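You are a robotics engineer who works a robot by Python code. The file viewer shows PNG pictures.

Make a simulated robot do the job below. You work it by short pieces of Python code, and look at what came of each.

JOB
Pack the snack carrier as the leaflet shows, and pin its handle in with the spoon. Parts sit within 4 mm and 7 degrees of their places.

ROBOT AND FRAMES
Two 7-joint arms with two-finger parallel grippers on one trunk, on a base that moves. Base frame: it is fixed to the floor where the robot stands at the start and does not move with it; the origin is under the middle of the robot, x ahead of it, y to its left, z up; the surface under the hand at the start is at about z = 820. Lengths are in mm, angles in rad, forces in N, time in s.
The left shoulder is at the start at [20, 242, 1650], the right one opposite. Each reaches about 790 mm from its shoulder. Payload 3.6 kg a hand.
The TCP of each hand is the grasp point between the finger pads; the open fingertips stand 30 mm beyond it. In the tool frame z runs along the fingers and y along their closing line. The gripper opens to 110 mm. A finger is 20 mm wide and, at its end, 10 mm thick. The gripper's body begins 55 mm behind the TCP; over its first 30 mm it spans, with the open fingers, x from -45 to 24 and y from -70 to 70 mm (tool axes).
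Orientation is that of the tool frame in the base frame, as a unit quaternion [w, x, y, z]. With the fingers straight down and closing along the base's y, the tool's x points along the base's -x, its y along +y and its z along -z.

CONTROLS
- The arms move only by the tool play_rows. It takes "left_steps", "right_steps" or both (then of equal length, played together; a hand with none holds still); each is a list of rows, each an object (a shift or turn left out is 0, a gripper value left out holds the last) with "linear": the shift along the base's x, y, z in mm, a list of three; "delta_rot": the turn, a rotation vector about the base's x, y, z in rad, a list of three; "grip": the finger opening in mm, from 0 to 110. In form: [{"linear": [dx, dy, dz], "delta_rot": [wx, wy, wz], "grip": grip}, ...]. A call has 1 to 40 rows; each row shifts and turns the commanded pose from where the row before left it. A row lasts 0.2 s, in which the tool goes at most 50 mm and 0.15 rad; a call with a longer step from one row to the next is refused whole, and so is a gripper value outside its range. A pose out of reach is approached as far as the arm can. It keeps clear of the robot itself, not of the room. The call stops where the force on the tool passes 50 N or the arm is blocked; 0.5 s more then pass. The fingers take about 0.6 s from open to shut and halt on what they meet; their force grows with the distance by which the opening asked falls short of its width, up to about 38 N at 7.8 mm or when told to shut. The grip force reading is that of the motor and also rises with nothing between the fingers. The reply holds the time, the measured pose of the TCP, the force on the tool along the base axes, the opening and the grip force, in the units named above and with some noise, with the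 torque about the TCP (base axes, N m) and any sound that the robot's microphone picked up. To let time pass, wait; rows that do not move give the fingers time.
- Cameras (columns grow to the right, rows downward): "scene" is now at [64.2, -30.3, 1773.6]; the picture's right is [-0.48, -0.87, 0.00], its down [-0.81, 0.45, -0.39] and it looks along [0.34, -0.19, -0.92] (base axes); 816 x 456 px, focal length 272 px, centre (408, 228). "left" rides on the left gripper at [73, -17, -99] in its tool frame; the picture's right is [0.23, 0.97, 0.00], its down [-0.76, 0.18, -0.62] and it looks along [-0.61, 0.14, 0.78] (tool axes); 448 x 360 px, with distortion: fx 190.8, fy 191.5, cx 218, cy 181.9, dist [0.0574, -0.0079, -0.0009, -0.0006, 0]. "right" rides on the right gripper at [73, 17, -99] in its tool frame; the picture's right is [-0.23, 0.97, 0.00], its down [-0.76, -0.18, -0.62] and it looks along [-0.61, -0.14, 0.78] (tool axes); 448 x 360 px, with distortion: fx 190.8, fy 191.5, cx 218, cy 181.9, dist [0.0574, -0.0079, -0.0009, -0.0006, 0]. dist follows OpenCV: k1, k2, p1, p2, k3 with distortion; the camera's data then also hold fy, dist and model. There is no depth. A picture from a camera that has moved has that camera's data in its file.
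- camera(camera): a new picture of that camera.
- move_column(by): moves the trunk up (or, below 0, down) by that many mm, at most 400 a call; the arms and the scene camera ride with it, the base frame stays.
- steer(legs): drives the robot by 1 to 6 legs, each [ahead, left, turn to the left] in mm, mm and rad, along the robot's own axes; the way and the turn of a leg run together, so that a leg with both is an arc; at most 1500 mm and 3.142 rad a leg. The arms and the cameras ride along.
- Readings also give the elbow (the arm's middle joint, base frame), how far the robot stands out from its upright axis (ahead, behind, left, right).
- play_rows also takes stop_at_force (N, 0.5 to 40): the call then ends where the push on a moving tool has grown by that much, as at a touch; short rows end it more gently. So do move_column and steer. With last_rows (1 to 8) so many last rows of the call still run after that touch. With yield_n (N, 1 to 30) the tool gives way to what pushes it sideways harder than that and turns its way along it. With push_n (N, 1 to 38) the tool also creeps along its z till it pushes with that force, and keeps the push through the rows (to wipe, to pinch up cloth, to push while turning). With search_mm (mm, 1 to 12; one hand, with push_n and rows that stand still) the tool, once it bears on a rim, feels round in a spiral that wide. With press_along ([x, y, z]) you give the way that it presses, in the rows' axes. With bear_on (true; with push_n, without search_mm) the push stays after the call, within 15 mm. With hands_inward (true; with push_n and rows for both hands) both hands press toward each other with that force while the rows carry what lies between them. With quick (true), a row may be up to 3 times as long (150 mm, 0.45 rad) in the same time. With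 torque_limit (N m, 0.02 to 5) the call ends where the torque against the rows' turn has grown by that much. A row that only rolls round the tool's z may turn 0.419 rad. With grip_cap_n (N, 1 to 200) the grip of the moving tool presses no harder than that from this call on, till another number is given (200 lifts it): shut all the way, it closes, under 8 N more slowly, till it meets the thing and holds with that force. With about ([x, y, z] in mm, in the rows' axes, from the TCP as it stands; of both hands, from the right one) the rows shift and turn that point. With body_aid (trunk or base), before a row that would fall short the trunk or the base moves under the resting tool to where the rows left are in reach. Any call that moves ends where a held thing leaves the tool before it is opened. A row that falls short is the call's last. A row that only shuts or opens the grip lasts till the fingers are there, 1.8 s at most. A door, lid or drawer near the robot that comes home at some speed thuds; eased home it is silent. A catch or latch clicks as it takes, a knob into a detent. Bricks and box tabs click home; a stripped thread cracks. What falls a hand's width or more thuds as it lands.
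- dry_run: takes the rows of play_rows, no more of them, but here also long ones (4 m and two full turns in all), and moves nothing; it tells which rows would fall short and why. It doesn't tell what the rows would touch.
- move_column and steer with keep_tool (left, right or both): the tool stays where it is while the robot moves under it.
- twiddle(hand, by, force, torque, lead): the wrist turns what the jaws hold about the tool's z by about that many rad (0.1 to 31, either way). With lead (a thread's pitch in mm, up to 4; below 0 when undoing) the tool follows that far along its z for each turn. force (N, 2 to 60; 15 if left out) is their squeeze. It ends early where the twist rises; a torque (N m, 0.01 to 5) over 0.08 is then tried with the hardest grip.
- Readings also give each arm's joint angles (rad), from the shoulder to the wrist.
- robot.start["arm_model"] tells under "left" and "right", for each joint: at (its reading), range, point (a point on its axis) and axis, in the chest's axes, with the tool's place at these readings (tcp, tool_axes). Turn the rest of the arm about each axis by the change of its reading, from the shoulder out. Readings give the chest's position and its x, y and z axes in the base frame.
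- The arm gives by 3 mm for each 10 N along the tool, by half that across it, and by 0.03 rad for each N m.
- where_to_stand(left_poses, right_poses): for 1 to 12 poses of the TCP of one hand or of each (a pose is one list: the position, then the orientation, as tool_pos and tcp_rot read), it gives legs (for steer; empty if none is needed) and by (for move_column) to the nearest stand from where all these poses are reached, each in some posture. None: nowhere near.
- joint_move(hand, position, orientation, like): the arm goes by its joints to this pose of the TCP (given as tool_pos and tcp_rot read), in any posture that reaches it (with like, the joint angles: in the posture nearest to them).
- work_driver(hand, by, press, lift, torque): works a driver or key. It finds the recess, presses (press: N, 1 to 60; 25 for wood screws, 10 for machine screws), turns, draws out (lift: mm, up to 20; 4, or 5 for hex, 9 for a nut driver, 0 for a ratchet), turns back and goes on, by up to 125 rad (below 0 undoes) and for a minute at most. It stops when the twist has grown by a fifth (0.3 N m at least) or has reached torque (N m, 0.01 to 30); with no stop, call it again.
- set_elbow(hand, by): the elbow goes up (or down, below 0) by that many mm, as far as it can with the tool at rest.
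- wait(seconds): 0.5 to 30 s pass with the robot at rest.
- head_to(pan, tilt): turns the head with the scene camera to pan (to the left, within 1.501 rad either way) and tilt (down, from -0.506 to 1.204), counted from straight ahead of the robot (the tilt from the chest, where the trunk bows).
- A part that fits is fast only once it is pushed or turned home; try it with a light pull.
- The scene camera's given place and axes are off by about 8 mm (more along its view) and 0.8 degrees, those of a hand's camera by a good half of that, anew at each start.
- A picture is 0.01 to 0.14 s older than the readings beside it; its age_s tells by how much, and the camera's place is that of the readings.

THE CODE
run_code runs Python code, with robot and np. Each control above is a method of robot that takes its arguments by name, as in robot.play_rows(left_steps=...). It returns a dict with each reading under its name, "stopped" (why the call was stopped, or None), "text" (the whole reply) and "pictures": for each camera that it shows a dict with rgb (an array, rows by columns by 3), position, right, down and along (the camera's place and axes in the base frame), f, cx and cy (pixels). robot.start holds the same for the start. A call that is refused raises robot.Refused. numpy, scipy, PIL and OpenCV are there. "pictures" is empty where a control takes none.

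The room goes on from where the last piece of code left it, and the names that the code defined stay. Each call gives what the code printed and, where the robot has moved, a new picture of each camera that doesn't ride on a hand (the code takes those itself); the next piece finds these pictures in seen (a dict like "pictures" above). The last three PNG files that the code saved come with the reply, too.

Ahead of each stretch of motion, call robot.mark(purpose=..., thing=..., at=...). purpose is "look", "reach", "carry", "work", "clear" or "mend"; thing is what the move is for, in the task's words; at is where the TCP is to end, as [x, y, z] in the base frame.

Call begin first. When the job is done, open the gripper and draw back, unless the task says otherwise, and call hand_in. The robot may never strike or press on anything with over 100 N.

Request:
begin()

```text
The code runs in /workdir/runs/start0.
time_s: 0.0
left_tool_pos: [347.1, 30.0, 1147.6]
left_tcp_rot: [0.0, 0.0, 1.0, -0.001]
left_contact_force: [-0.7, 0.1, -0.3]
left_wrist_torque: [0.0, 0.0, 0.01]
left_width: 109.9
left_finger_force: 0.0
left_joint angles: [0.213, -0.101, -0.599, 1.377, 0.682, -1.967, 1.251]
left_elbow: [104.9, 193.3, 1349.7]
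right_tool_pos: [339.1, -333.3, 1145.2]
right_tcp_rot: [-0.001, 0.0, 1.0, 0.0]
right_contact_force: [0.8, 0.3, 0.7]
right_wrist_torque: [0.03, 0.02, 0.04]
right_width: 110.2
right_finger_force: 0.1
right_joint angles: [0.0, 0.337, -0.058, 1.614, 0.97, -1.944, 0.702]
right_elbow: [51.0, -341.4, 1355.3]
trunk travel left (down, up): [-763.0, 0.0]
robot x, y, heading: [-1.2, 1.9, -0.001]
stands out: [402.0, 270.0, 300.0, 404.0]
chest position: [0.6, -0.8, 1651.4]
chest axes: [[1.0, 0.0, 0.0008], [0.0, 1.0, 0.0001], [-0.0008, -0.0001, 1.0]]
head pan, tilt: [-0.506, 1.173]
at 0 s; pictures: scene
```

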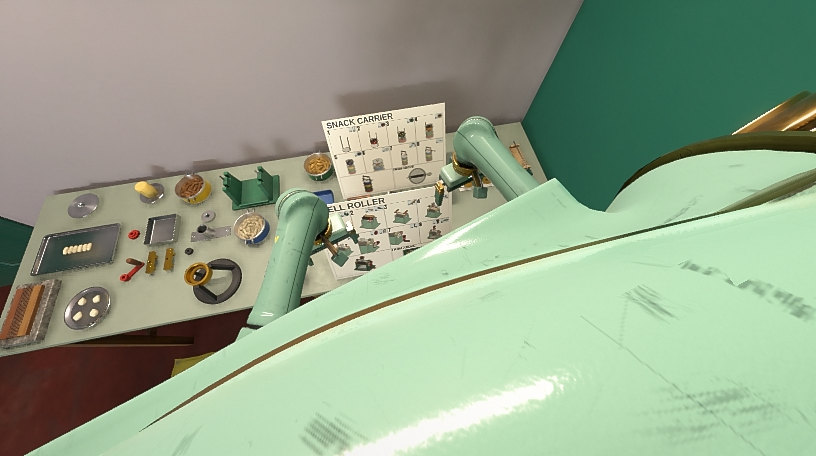

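```python
from PIL import Image
import cv2, json
def save(p,name,s=1,crop=None):
    im=Image.fromarray(p['rgb'] if isinstance(p,dict) else p)
    if crop: im=im.crop(crop)
    if s!=1: im=im.resize((int(im.width*s),int(im.height*s)),Image.LANCZOS)
    im.save(name)
print(robot.start.keys())
S0=robot.camera(camera='scene')['pictures']['scene']
L0=robot.camera(camera='left')['pictures']['left']
R0=robot.camera(camera='right')['pictures']['right']
for p in (S0,L0,R0): print({k:v for k,v in p.items() if k!='rgb'})
save(S0,'a.png',3,(0,80,560,370)); save(L0,'b.png',3); save(R0,'c.png',3)
print(robot.start['arm_model'])
```

```text
dict_keys(['stopped', 'text', 'time_s', 'left_tool_pos', 'left_tcp_rot', 'left_contact_force', 'left_wrist_torque', 'left_width', 'left_finger_force', 'left_joint angles', 'left_elbow', 'right_tool_pos', 'right_tcp_rot', 'right_contact_force', 'right_wrist_torque', 'right_width', 'right_finger_force', 'right_joint angles', 'right_elbow', 'trunk travel left (down, up)', 'robot x, y, heading', 'stands out', 'chest position', 'chest axes', 'head pan, tilt', 'pictures', 'arm_model'])
{'position': array([  64.2,  -30.3, 1773.6]), 'right': array([-0.4848, -0.8747,  0.    ]), 'down': array([-0.8065,  0.447 , -0.387 ]), 'along': array([ 0.3385, -0.1876, -0.9221]), 'f': 272.0, 'cx': 408.0, 'cy': 228.0, 'age_s': 0.042}
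{'position': array([ 272.8,   13.1, 1246.4]), 'right': array([-2.266e-01,  9.739e-01, -8.000e-04]), 'down': array([0.7612, 0.1777, 0.6238]), 'along': array([ 0.6077,  0.1407, -0.7816]), 'f': 190.8, 'cx': 218.0, 'cy': 181.9, 'fy': 191.5, 'dist': array([ 0.0574, -0.0079, -0.0009, -0.0006,  0.    ]), 'model': 'radial', 'age_s': 0.028}
{'position': array([ 264.7, -316.2, 1245.3]), 'right': array([2.268e-01, 9.739e-01, 5.000e-04]), 'down': array([ 0.7631, -0.178 ,  0.6213]), 'along': array([ 0.6052, -0.1405, -0.7836]), 'f': 190.8, 'cx': 218.0, 'cy': 181.9, 'fy': 191.5, 'dist': array([ 0.0574, -0.0079, -0.0009, -0.0006,  0.    ]), 'model': 'radial', 'age_s': 0.026}
{'left': {'at': [0.21241, -0.10053, -0.5983, 1.37776, 0.68295, -1.96716, 1.2507], 'range': [[-1.15192, 2.96706], [-0.40143, 2.56563], [-2.56563, 2.56563], [0.03491, 2.51327], [-2.86234, 2.86234], [-2.86234, 2.86234], [-3.00197, 3.00197]], 'point': [[19.6, 173.9, -1.8], [19.6, 241.9, -1.8], [39.2, 232.5, -92.8], [108.3, 194.3, -298.5], [185.5, 142.1, -324.1], [346.4, 30.6, -316.5], [346.3, 30.6, -371.5]], 'axis': [[0.0, -1.0, 0.0001], [0.9775, 0.0, 0.211], [-0.21, 0.1004, 0.9725], [-0.568, -0.8221, -0.0377], [-0.8213, 0.5692, -0.0388], [-0.8215, -0.2724, 0.5009], [0.0008, 0.0003, 1.0]], 'slides': [False, False, False, False, False, False, False], 'tcp': [346.2, 30.5, -506.5], 'tool_axes': [[-1.0, 0.0, 0.0008], [0.0, 1.0, -0.0003], [-0.0008, -0.0003, -1.0]]}, 'right': {'at': [0.00017, 0.3372, -0.05672, 1.61426, 0.97005, -1.94517, 0.70127], 'range': [[-1.15192, 2.96706], [-0.40143, 2.56563], [-2.56563, 2.56563], [0.03491, 2.51327], [-2.86234, 2.86234], [-2.86234, 2.86234], [-3.00197, 3.00197]], 'point': [[19.6, -173.5, -1.7], [19.6, -241.5, -1.7], [19.6, -272.5, -90.0], [48.8, -343.2, -296.7], [142.0, -346.5, -322.1],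 [337.4, -333.2, -317.7], [337.3, -333.2, -372.7]], 'axis': [[0.0, -1.0, 0.0001], [-1.0, 0.0, -0.0004], [0.0004, -0.331, -0.9436], [0.0566, -0.9421, 0.3305], [0.9974, 0.0679, 0.0226], [0.5578, -0.6618, -0.5009], [-0.0014, -0.0001, -1.0]], 'slides': [False, False, False, False, False, False, False], 'tcp': [337.1, -333.3, -507.7], 'tool_axes': [[-1.0, 0.0002, 0.0014], [0.0002, 1.0, -0.0001], [-0.0014, -0.0001, -1.0]]}}
at 0 s; pictures: a.png, b.png, c.png
```

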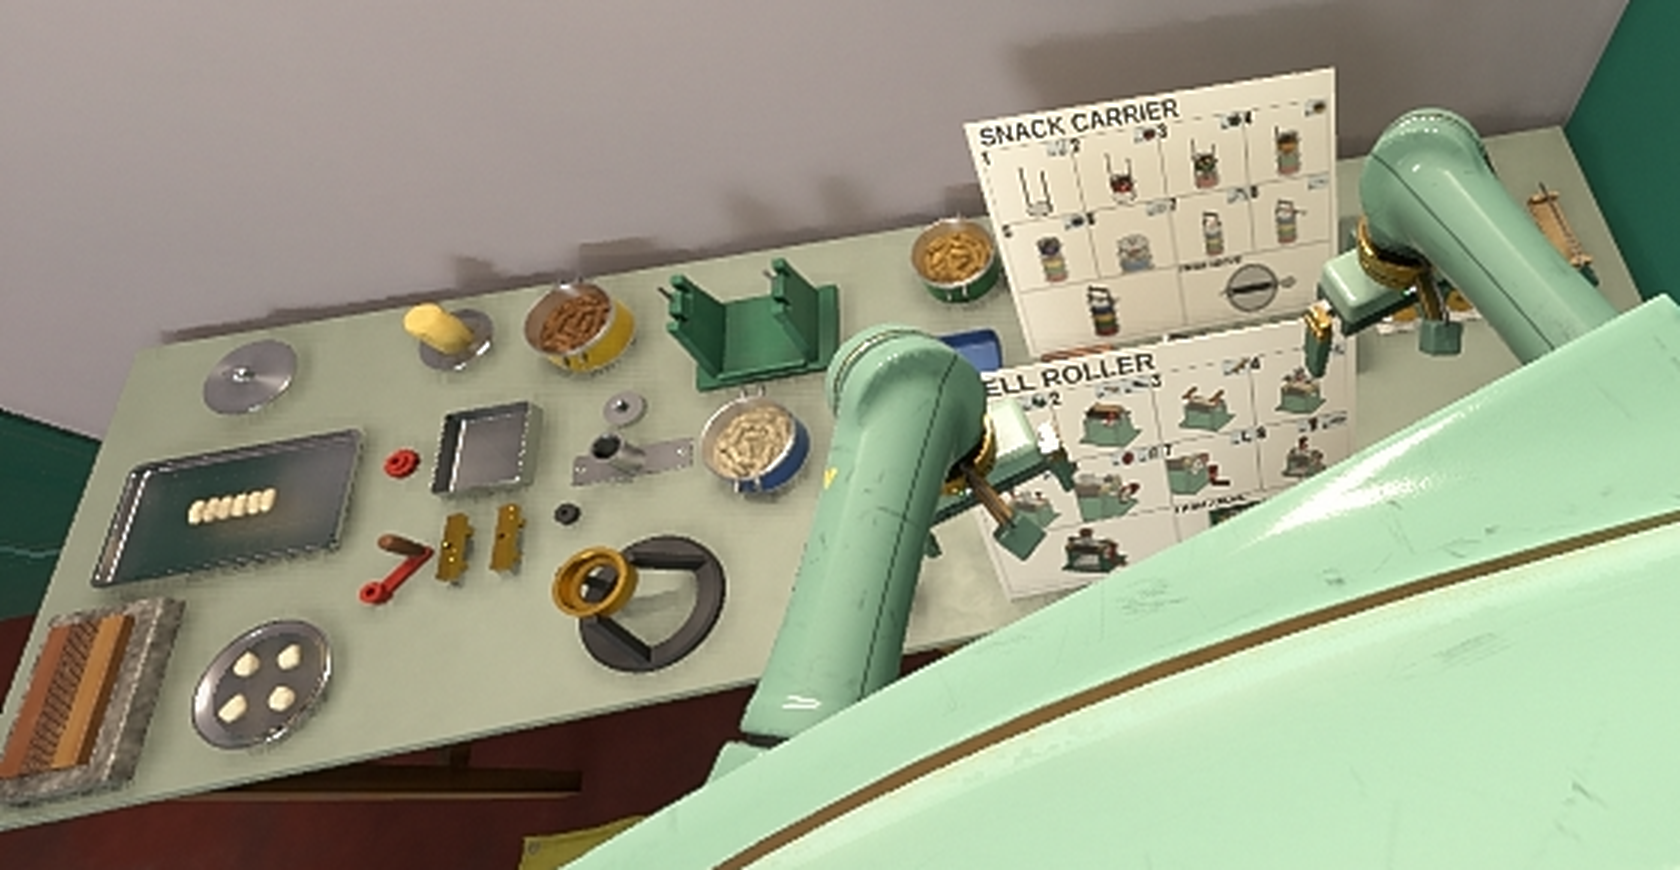

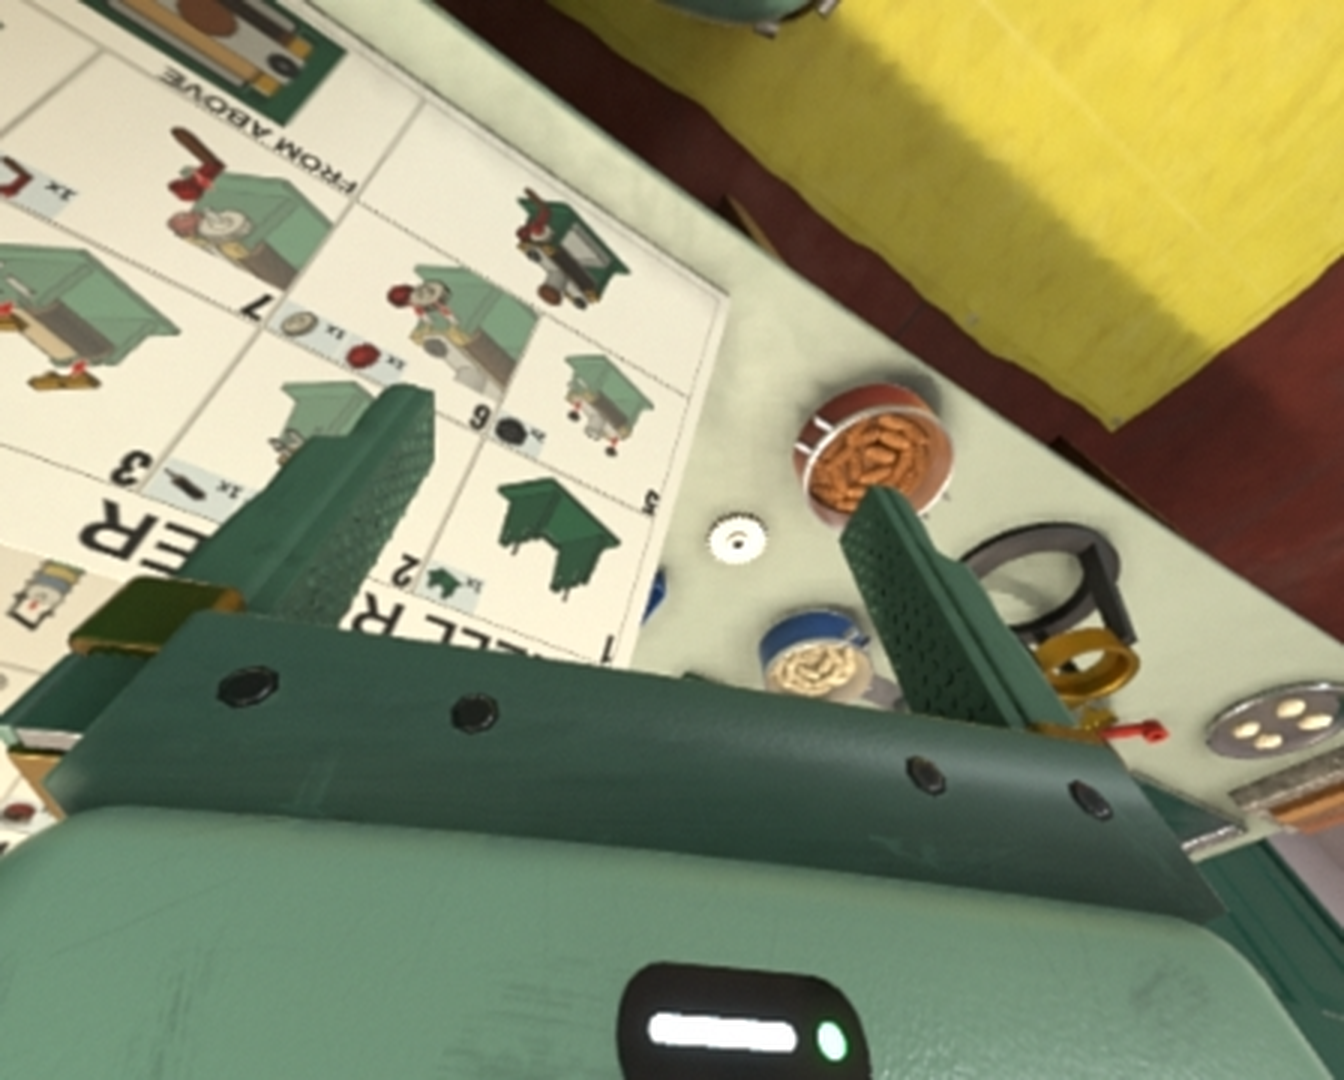

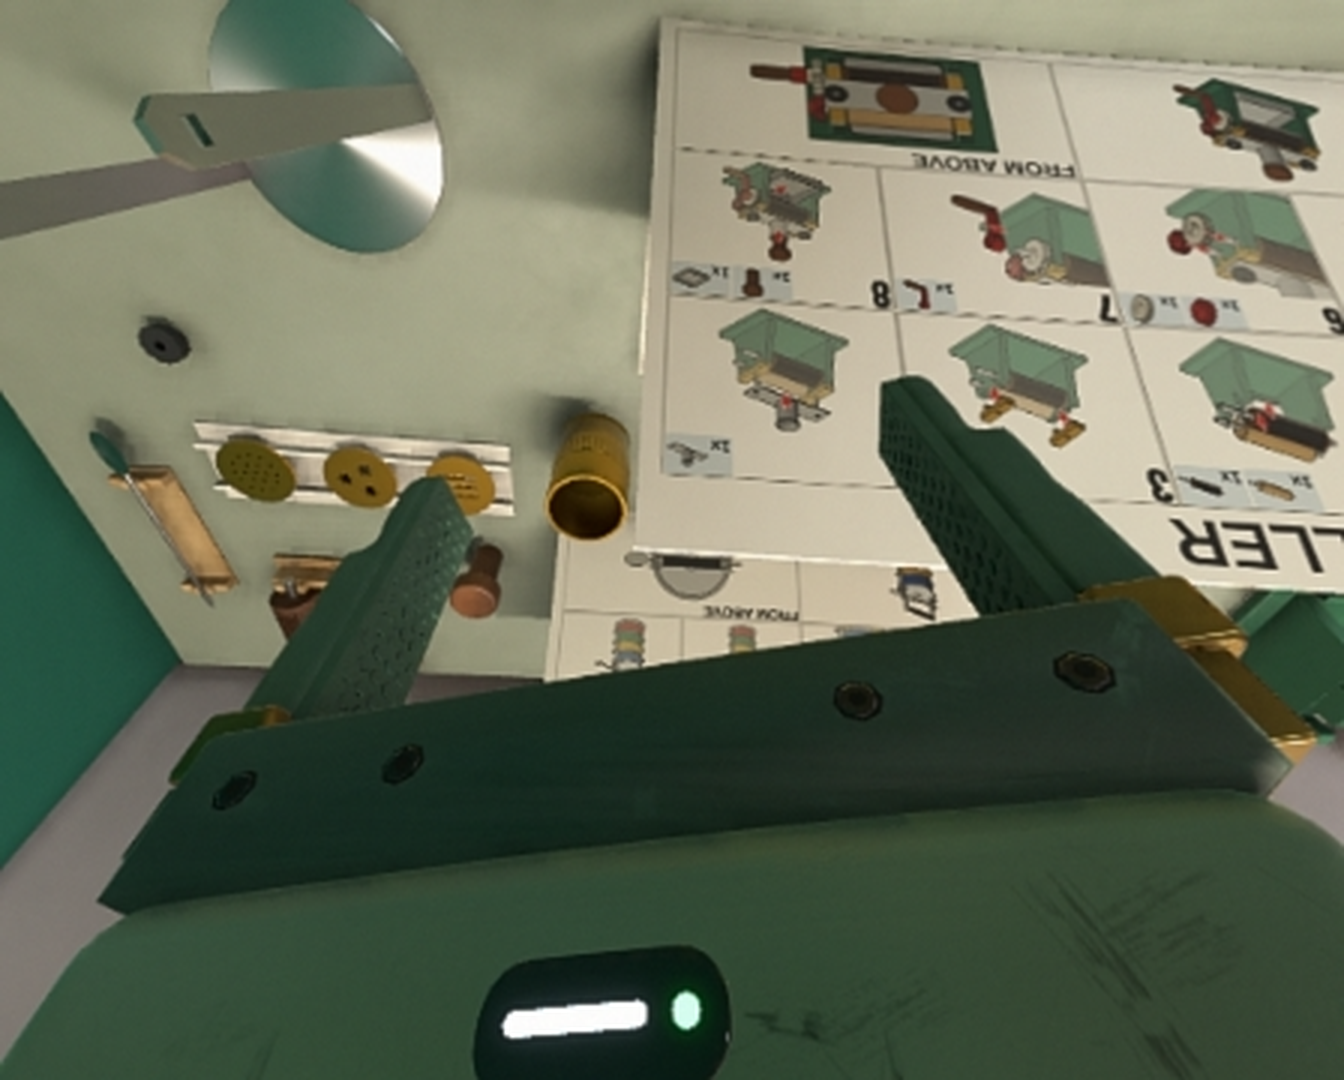

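```python
from scipy.spatial.transform import Rotation as Rot
def proj(p,X):
    X=np.asarray(X,float); d=X-p['position']
    x=d@p['right']; y=d@p['down']; z=d@p['along']
    a=x/z; b=y/z
    if 'dist' in p:
        k1,k2,p1,p2,k3=p['dist']; r2=a*a+b*b
        g=1+k1*r2+k2*r2**2+k3*r2**3
        a,b=a*g+2*p1*a*b+p2*(r2+2*a*a), b*g+p1*(r2+2*b*b)+2*p2*a*b
        bad=(r2>4.5)|(z<=0)
    else: bad=z<=0
    u=p['f']*a+p['cx']; v=p.get('fy',p['f'])*b+p['cy']
    u=np.where(bad,-1e4,u); v=np.where(bad,-1e4,v)
    return np.stack([u,v],-1)
def ray(p,u,v):
    if 'dist' in p:
        K=np.array([[p['f'],0,p['cx']],[0,p['fy'],p['cy']],[0,0,1.]])
        a,b=cv2.undistortPointsIter(np.array([[[u,v]]],float),K,np.array(p['dist'],float),None,None,(3,100,1e-9))[0,0]
    else: a=(u-p['cx'])/p['f']; b=(v-p['cy'])/p['f']
    d=a*p['right']+b*p['down']+p['along']; return d/np.linalg.norm(d)
def onz(p,u,v,z=820):
    d=ray(p,u,v); return p['position']+d*(z-p['position'][2])/d[2]
def tri(obs):
    A=np.zeros((3,3)); b=np.zeros(3)
    for p,u,v in obs:
        d=ray(p,u,v); M=np.eye(3)-np.outer(d,d); A+=M; b+=M@p['position']
    X=np.linalg.solve(A,b)
    return X,[np.round(proj(p,X)-[u,v],1) for p,u,v in obs]
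def shot(cam,n=6):
    ps=[robot.camera(camera=cam)['pictures'][cam] for i in range(n)]
    p=dict(ps[-1]); p['rgb']=np.clip(np.mean([q['rgb'].astype(float) for q in ps],0)+.5,0,255).astype(np.uint8)
    for k in('position','right','down','along'): p[k]=np.mean([q[k] for q in ps],0)
    return p
def top(p,z,x0,x1,y0,y1,s=1.0,grid=100,name=None):
    # picture up=+x, left=+y
    xs=x1-(np.arange(int((x1-x0)*s)))/s; ys=y1-(np.arange(int((y1-y0)*s)))/s
    X,Y=np.meshgrid(xs,ys,indexing='ij')
    uv=proj(p,np.stack([X,Y,np.full_like(X,z)],-1)).astype(np.float32)
    im=cv2.remap(p['rgb'],uv[...,0],uv[...,1],cv2.INTER_CUBIC)
    if grid:
        o=im.copy()
        for x in range(int(np.ceil(x0/grid))*grid,int(x1)+1,grid):
            r=int(round((x1-x)*s)); cv2.line(o,(0,r),(im.shape[1],r),(0,255,255),1)
        for y in range(int(np.ceil(y0/grid))*grid,int(y1)+1,grid):
            c=int(round((y1-y)*s)); cv2.line(o,(c,0),(c,im.shape[0]),(0,255,255),1)
        im=cv2.addWeighted(im,.7,o,.3,0)
        for x in range(int(np.ceil(x0/grid))*grid,int(x1)+1,grid):
            cv2.putText(im,str(x),(2,int((x1-x)*s)-2),0,.45,(255,0,255),1)
        for y in range(int(np.ceil(y0/grid))*grid,int(y1)+1,grid):
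            cv2.putText(im,str(y),(int((y1-y)*s)+2,12),0,.45,(255,0,255),1)
    if name: Image.fromarray(im).save(name)
    return im
np.set_printoptions(precision=3,suppress=True)
S0=shot('scene',8)
top(S0,820,-300,1200,-1000,1300,.75,100,'a.png')
save(S0,'b.png',10,(315,95,455,205))
```

```text
at 0 s; pictures: a.png, b.png
```

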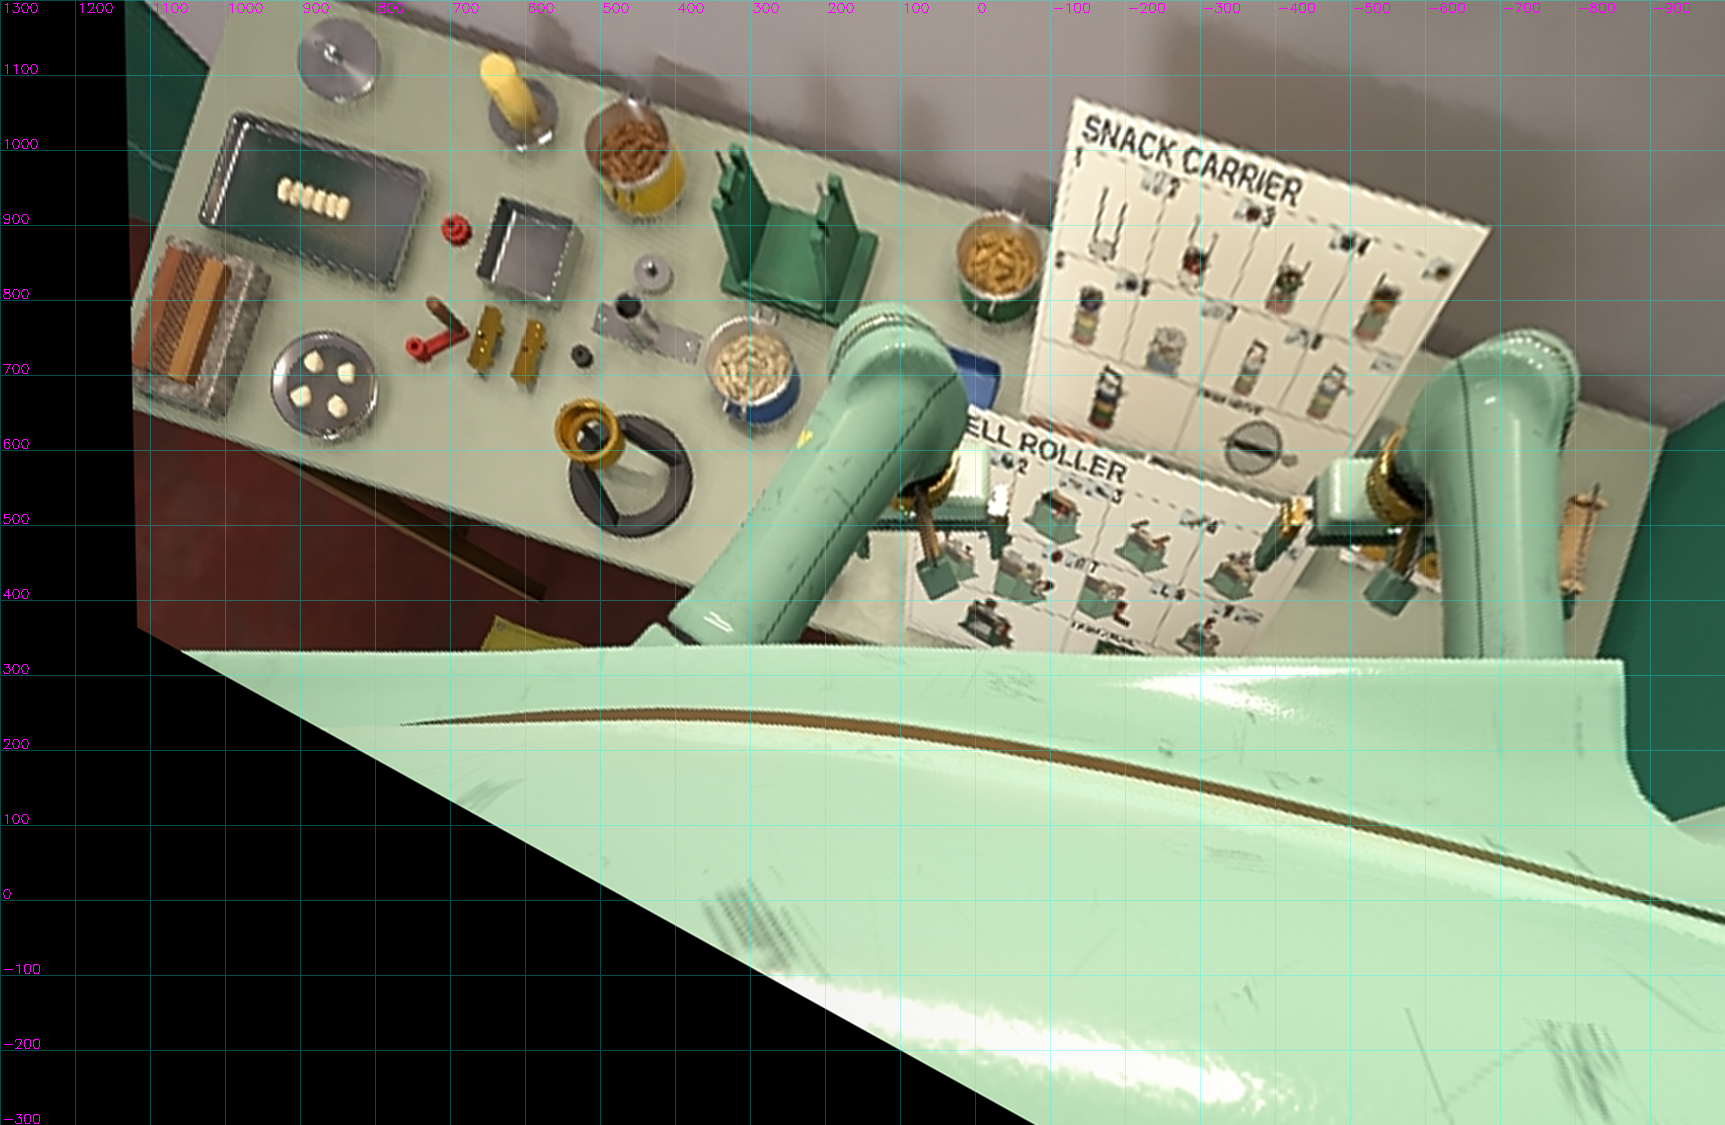

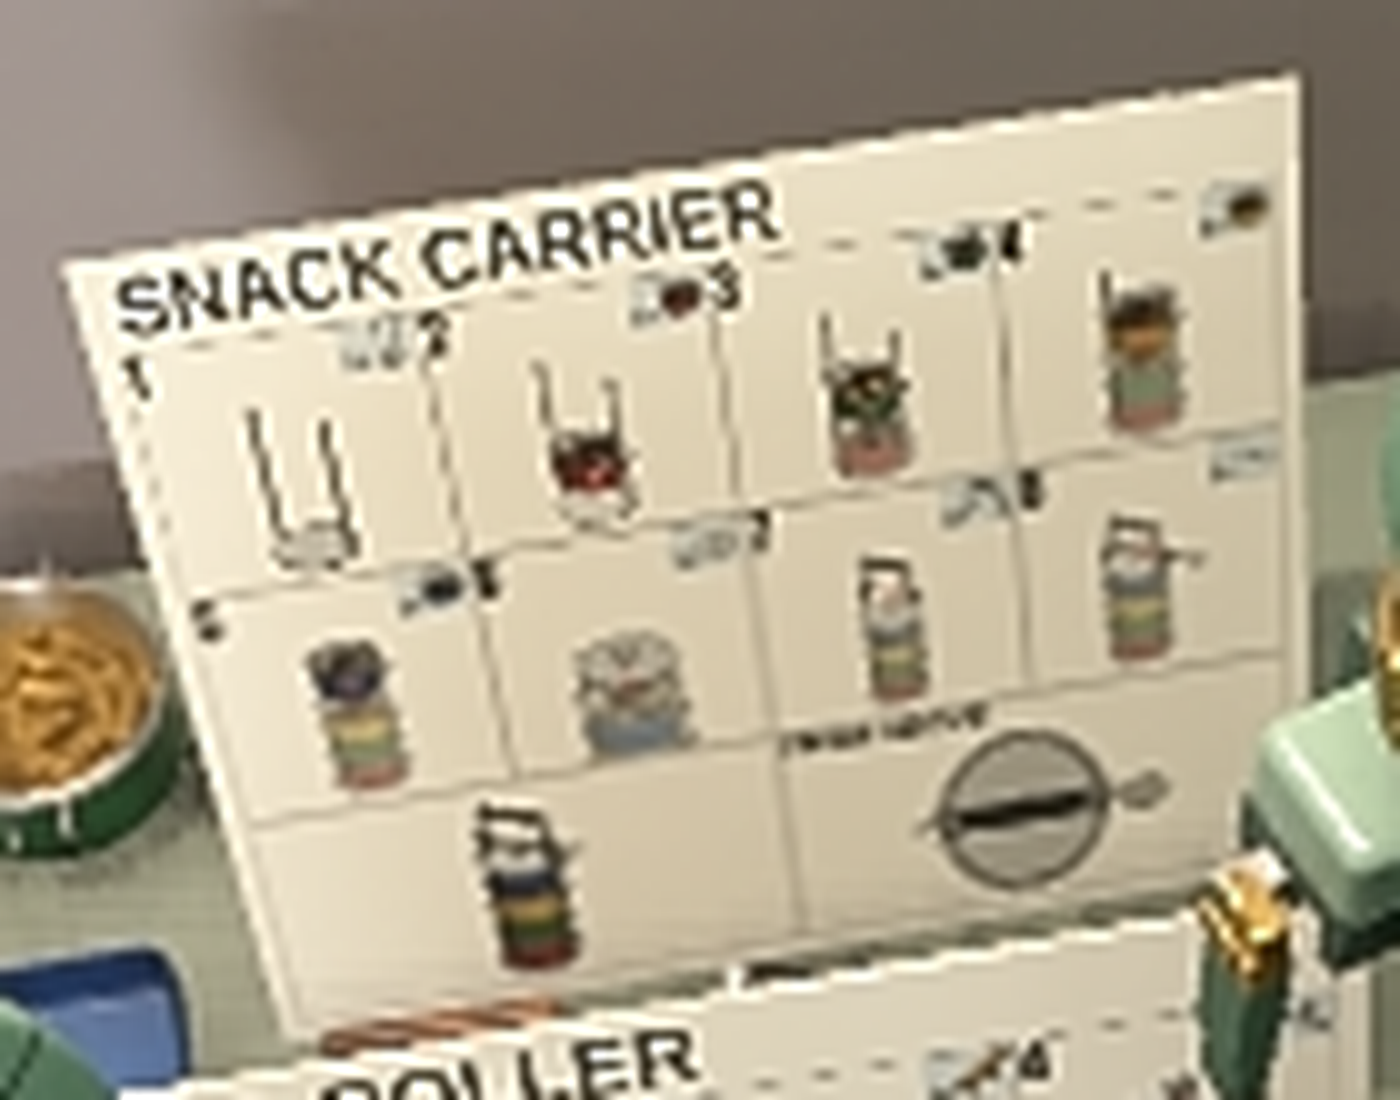

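```python
L0=shot('left',8); R0=shot('right',8)
top(R0,820,-100,800,-1000,0,1.4,100,'a.png')
top(L0,820,100,900,-300,800,1.3,100,'b.png')
save(R0,'c.png',7,(0,0,220,220))
```

```text
at 0 s; pictures: a.png, b.png, c.png
```

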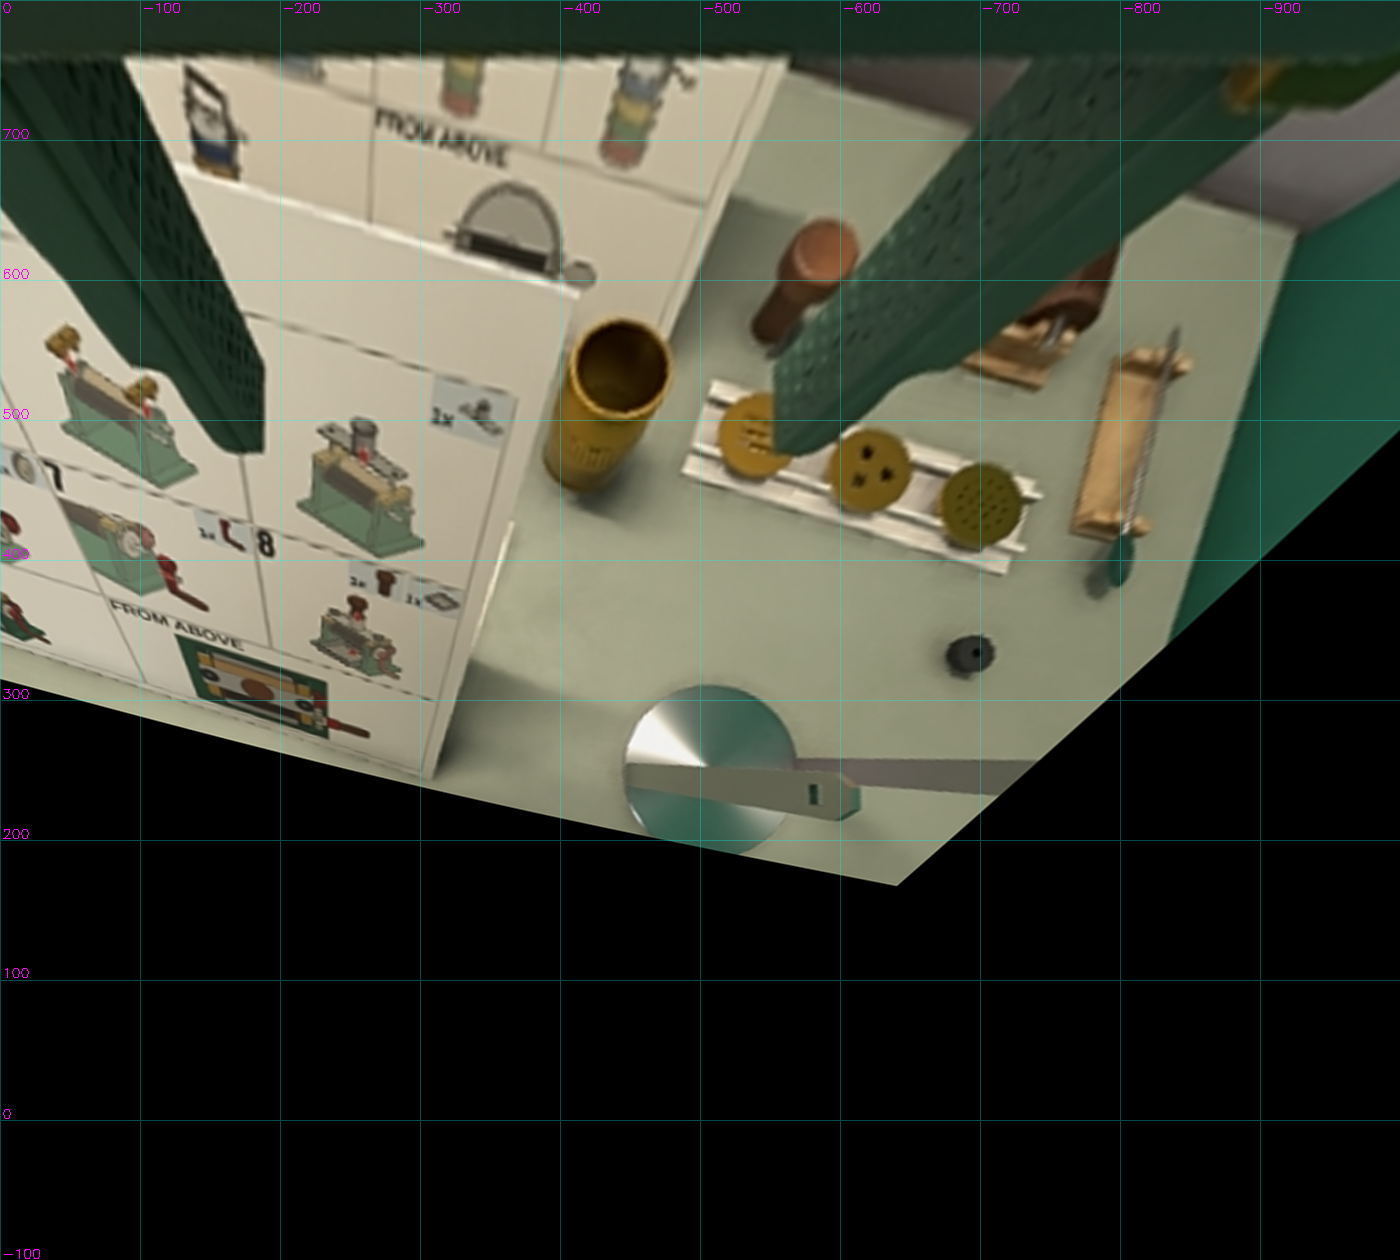

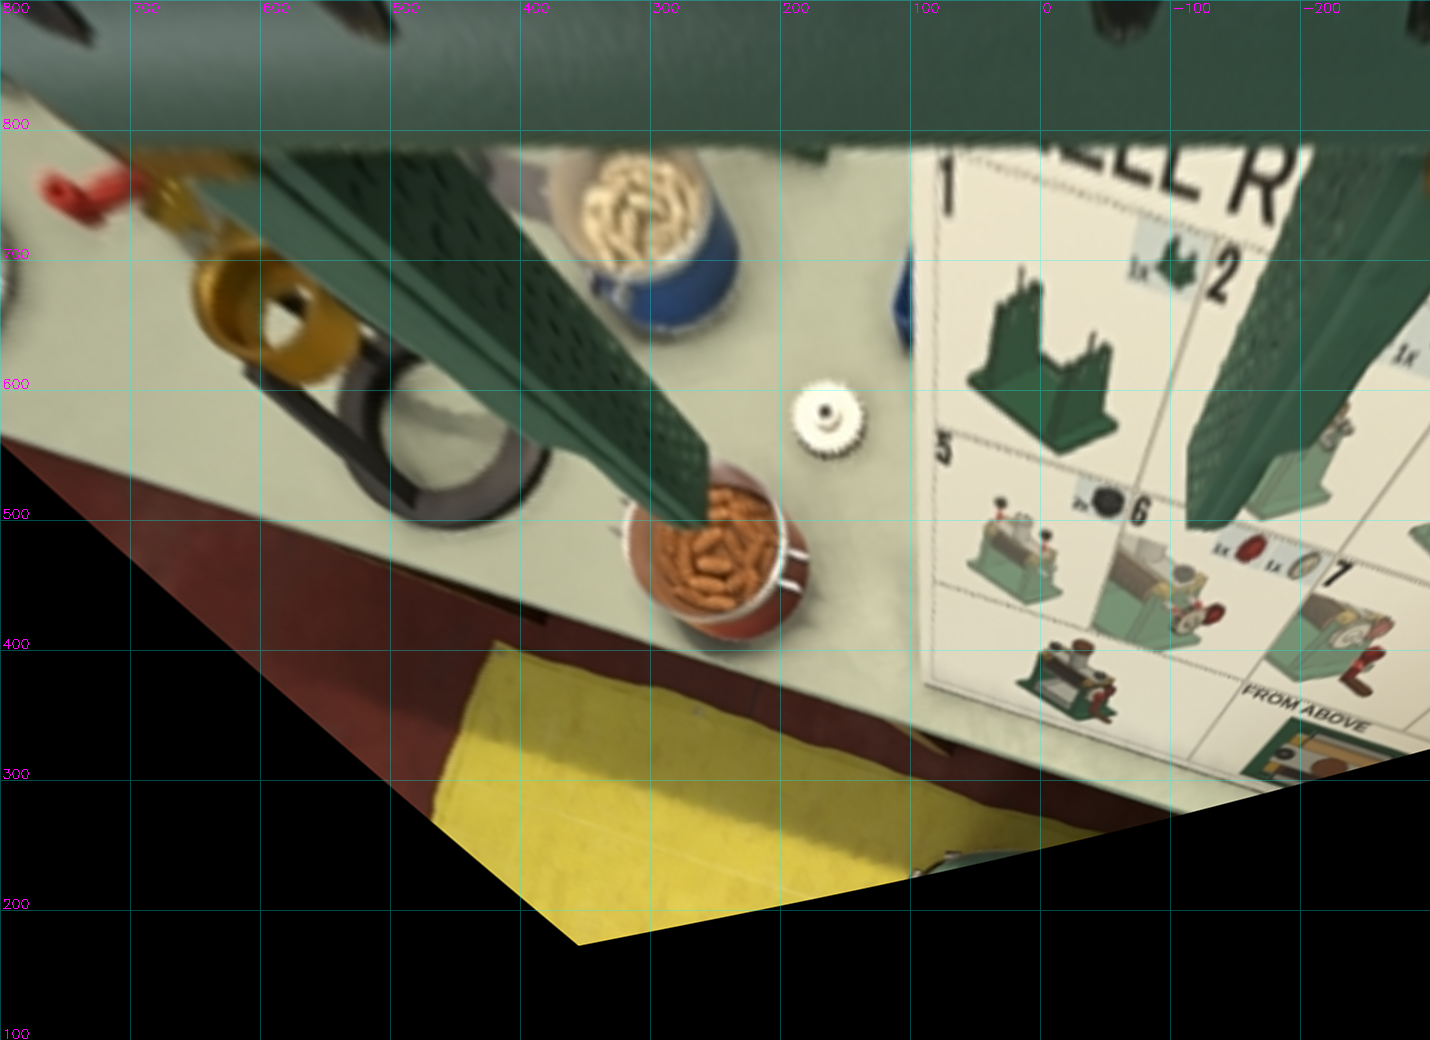

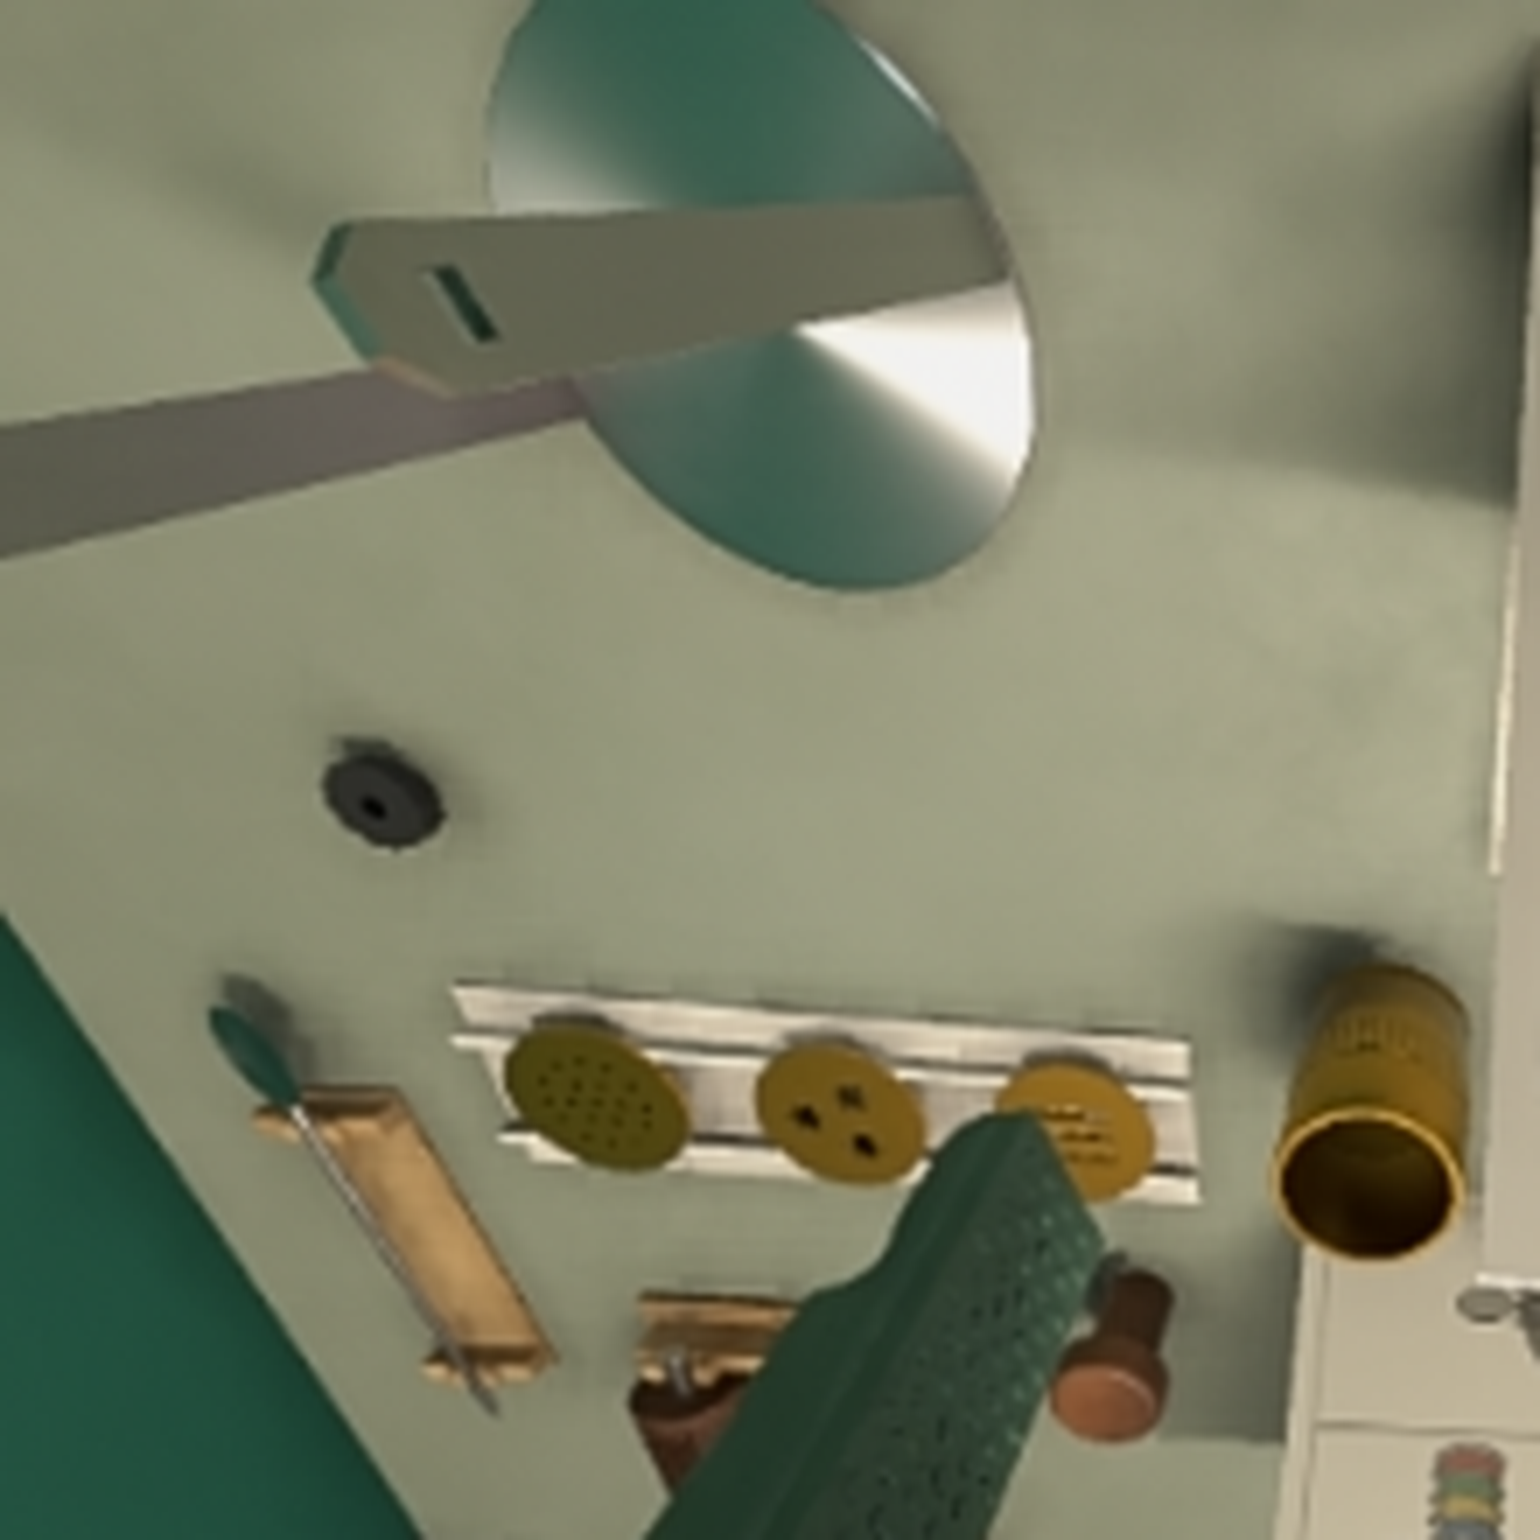

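```python
R_DOWN=Rot.from_quat([0,1,0,0])
def ori(yaw,tilt=None):
    r=Rot.from_rotvec([0,0,yaw])*R_DOWN
    if tilt is not None: r=Rot.from_rotvec(tilt)*r
    return r
def q_of(r):
    x,y,z,w=r.as_quat(); return [float(w),float(x),float(y),float(z)]
def r_of(q): return Rot.from_quat([q[1],q[2],q[3],q[0]])
def pose(p,r): return [float(a) for a in p]+q_of(r)
def wts(**k):
    try:
        r=robot.where_to_stand(**k); print(r['text'])
    except Exception as e: print('ERR',e)
wts(right_poses=[pose([840,25,880],ori(-.3)),pose([840,25,1000],ori(-.3))])
wts(left_poses=[pose([950,390,880],ori(-.3))])
wts(left_poses=[pose([1115,845,860],ori(-.3))])
wts(left_poses=[pose([412,250,880],ori(-.3-1.57))])
wts(right_poses=[pose([195,-508,880],ori(1.57)),pose([195,-508,1130],ori(1.57))])
wts(left_poses=[pose([195,-508,880],ori(-1.57)),pose([195,-508,1130],ori(-1.57))])
save(S0,'a.png',2)
```

```text
legs: [[150.0, 0.0, 0.0], [0.0, 0.0, 1.047]]
by: -500.0
legs: [[225.0, 450.0, 0.0], [0.0, 0.0, -1.047]]
by: -600.0
legs: [[450.0, 750.0, 0.0], [0.0, 0.0, -0.524]]
by: -500.0
legs: []
by: -300.0
legs: []
by: -300.0
legs: [[-75.0, -375.0, 0.0]]
by: -400.0
at 0 s; pictures: scene, a.png
```

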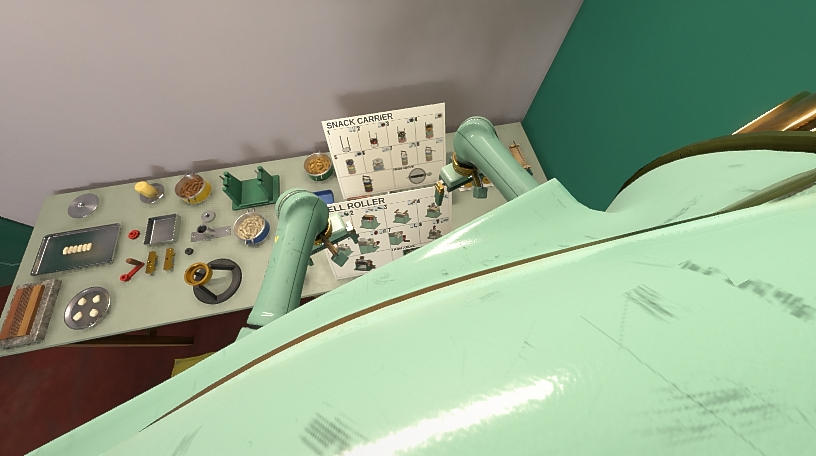

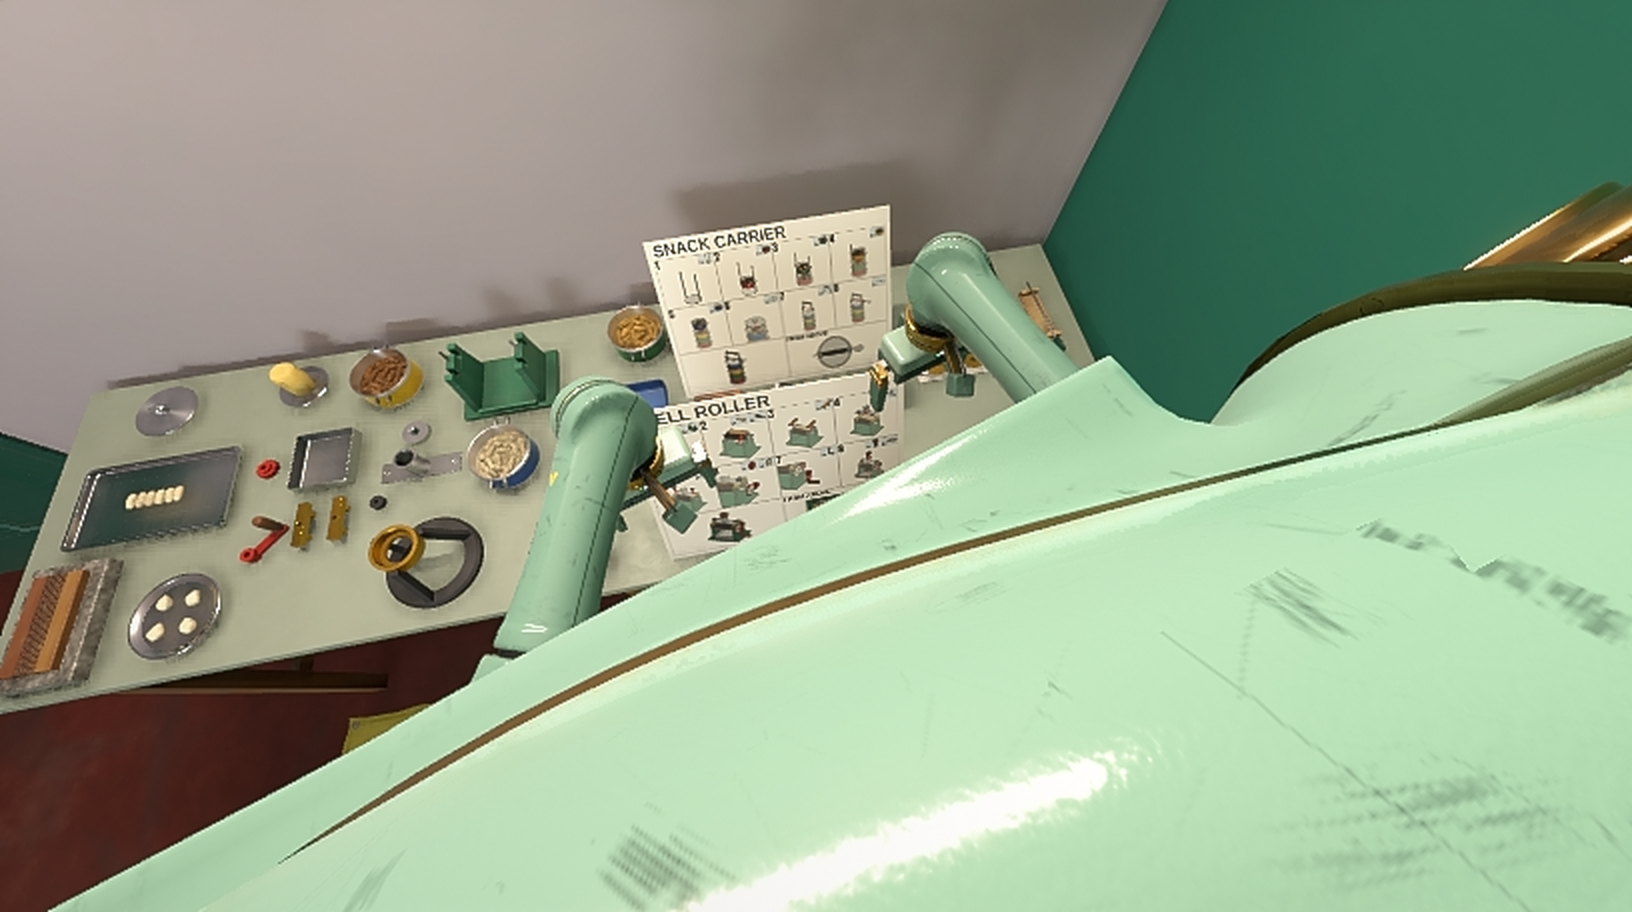

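```python
AM=robot.start['arm_model']
def fk(hand,q,all=False):
    m=AM[hand]; R=np.eye(3); t=np.zeros(3); pts=[]; axs=[]
    for i in range(7):
        p=np.array(m['point'][i]); a=np.array(m['axis'][i]); a=a/np.linalg.norm(a)
        pts.append(R@p+t); axs.append(R@a)
        Ri=Rot.from_rotvec(a*(q[i]-m['at'][i])).as_matrix()
        t=R@(p-Ri@p)+t; R=R@Ri
    P=R@np.array(m['tcp'])+t; T=R@np.array(m['tool_axes']).T
    return (P,T,np.array(pts),np.array(axs)) if all else (P,T)
print(fk('left',robot.start['left_joint angles']))
print(fk('left',[0,0,0,0.035,0,0,0],True))
print(tri([(R0,212,182.7),(S0,451.5,182)]))
print(onz(R0,220,6), onz(L0,243,97))
print(tri([(L0,209,223),(S0,321,207)]))
print(onz(S0,343.7,199),onz(S0,321.3,121.3,1020),onz(S0,445,102.5,1020))
r=robot.dry_run(right_steps=[{'linear':[500,360,-260]}]); print(r['text'])
r=robot.dry_run(left_steps=[{'linear':[300,200,-260]}]); print(r['text'])
r=robot.dry_run(left_steps=[{'linear':[250,200,-260]}]); print(r['text']); print(r.keys())
```

```text
(array([ 346.354,   30.308, -506.438]), array([[-1.,  0., -0.],
       [ 0.,  1.,  0.],
       [ 0.,  0., -1.]]))
(array([  36.39 ,  241.764, -792.509]), array([[-0.999,  0.   ,  0.035],
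       [ 0.   ,  1.   , -0.   ],
       [-0.035, -0.   , -0.999]]), array([[  19.6  ,  173.9  ,   -1.8  ],
       [  19.601,  241.9  ,   -1.8  ],
       [  19.577,  241.89 ,  -95.36 ],
       [  48.78 ,  241.953, -313.749],
       [  22.826,  241.912, -406.843],
       [  29.727,  241.9  , -602.626],
       [  31.63 ,  241.844, -657.593]]), array([[ 0.   , -1.   ,  0.   ],
       [ 1.   , -0.   ,  0.   ],
       [-0.   ,  0.   ,  1.   ],
       [ 0.   , -1.   ,  0.   ],
       [-0.035,  0.   ,  0.999],
       [-0.018, -0.866,  0.5  ],
       [-0.035,  0.   ,  0.999]]))
(array([ 377.728, -348.373, 1098.141]), [array([ 0.1, -0.2]), array([ 0. , -0.1])])
[ 243.941 -307.695  820.   ] [371.879  89.538 820.   ]
(array([ 503.179,   33.627, 1060.472]), [array([-12.3,   0.9]), array([-5. ,  4.1])])
[647.824 -61.134 820.   ] [ 856.068 -112.615 1020.   ] [ 717.593 -550.068 1020.   ]
right hand would fall short: row 1 (row 1: the arm is stretched; short by 479.0 mm and 0.0 rad; no clear posture reaches the last pose from here; it does with the base 318.0 mm ahead and 318.0 to the left and the trunk moved by -300.0; with body_aid the robot looks for a place from which the rows are in reach)
left hand would fall short: row 1 (row 1: the arm is stretched; short by 296.0 mm and 0.0 rad; the last pose is in reach with the trunk moved by -550.0 mm; with body_aid the robot looks for a place from which the rows are in reach)
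left hand would fall short: row 1 (row 1: the arm is stretched; short by 259.0 mm and 0.0 rad; the last pose is in reach with the trunk moved by -450.0 mm; with body_aid the robot looks for a place from which the rows are in reach)
dict_keys(['stopped', 'text', 'left hand would fall short', 'pictures'])
at 0 s; pictures: scene
```

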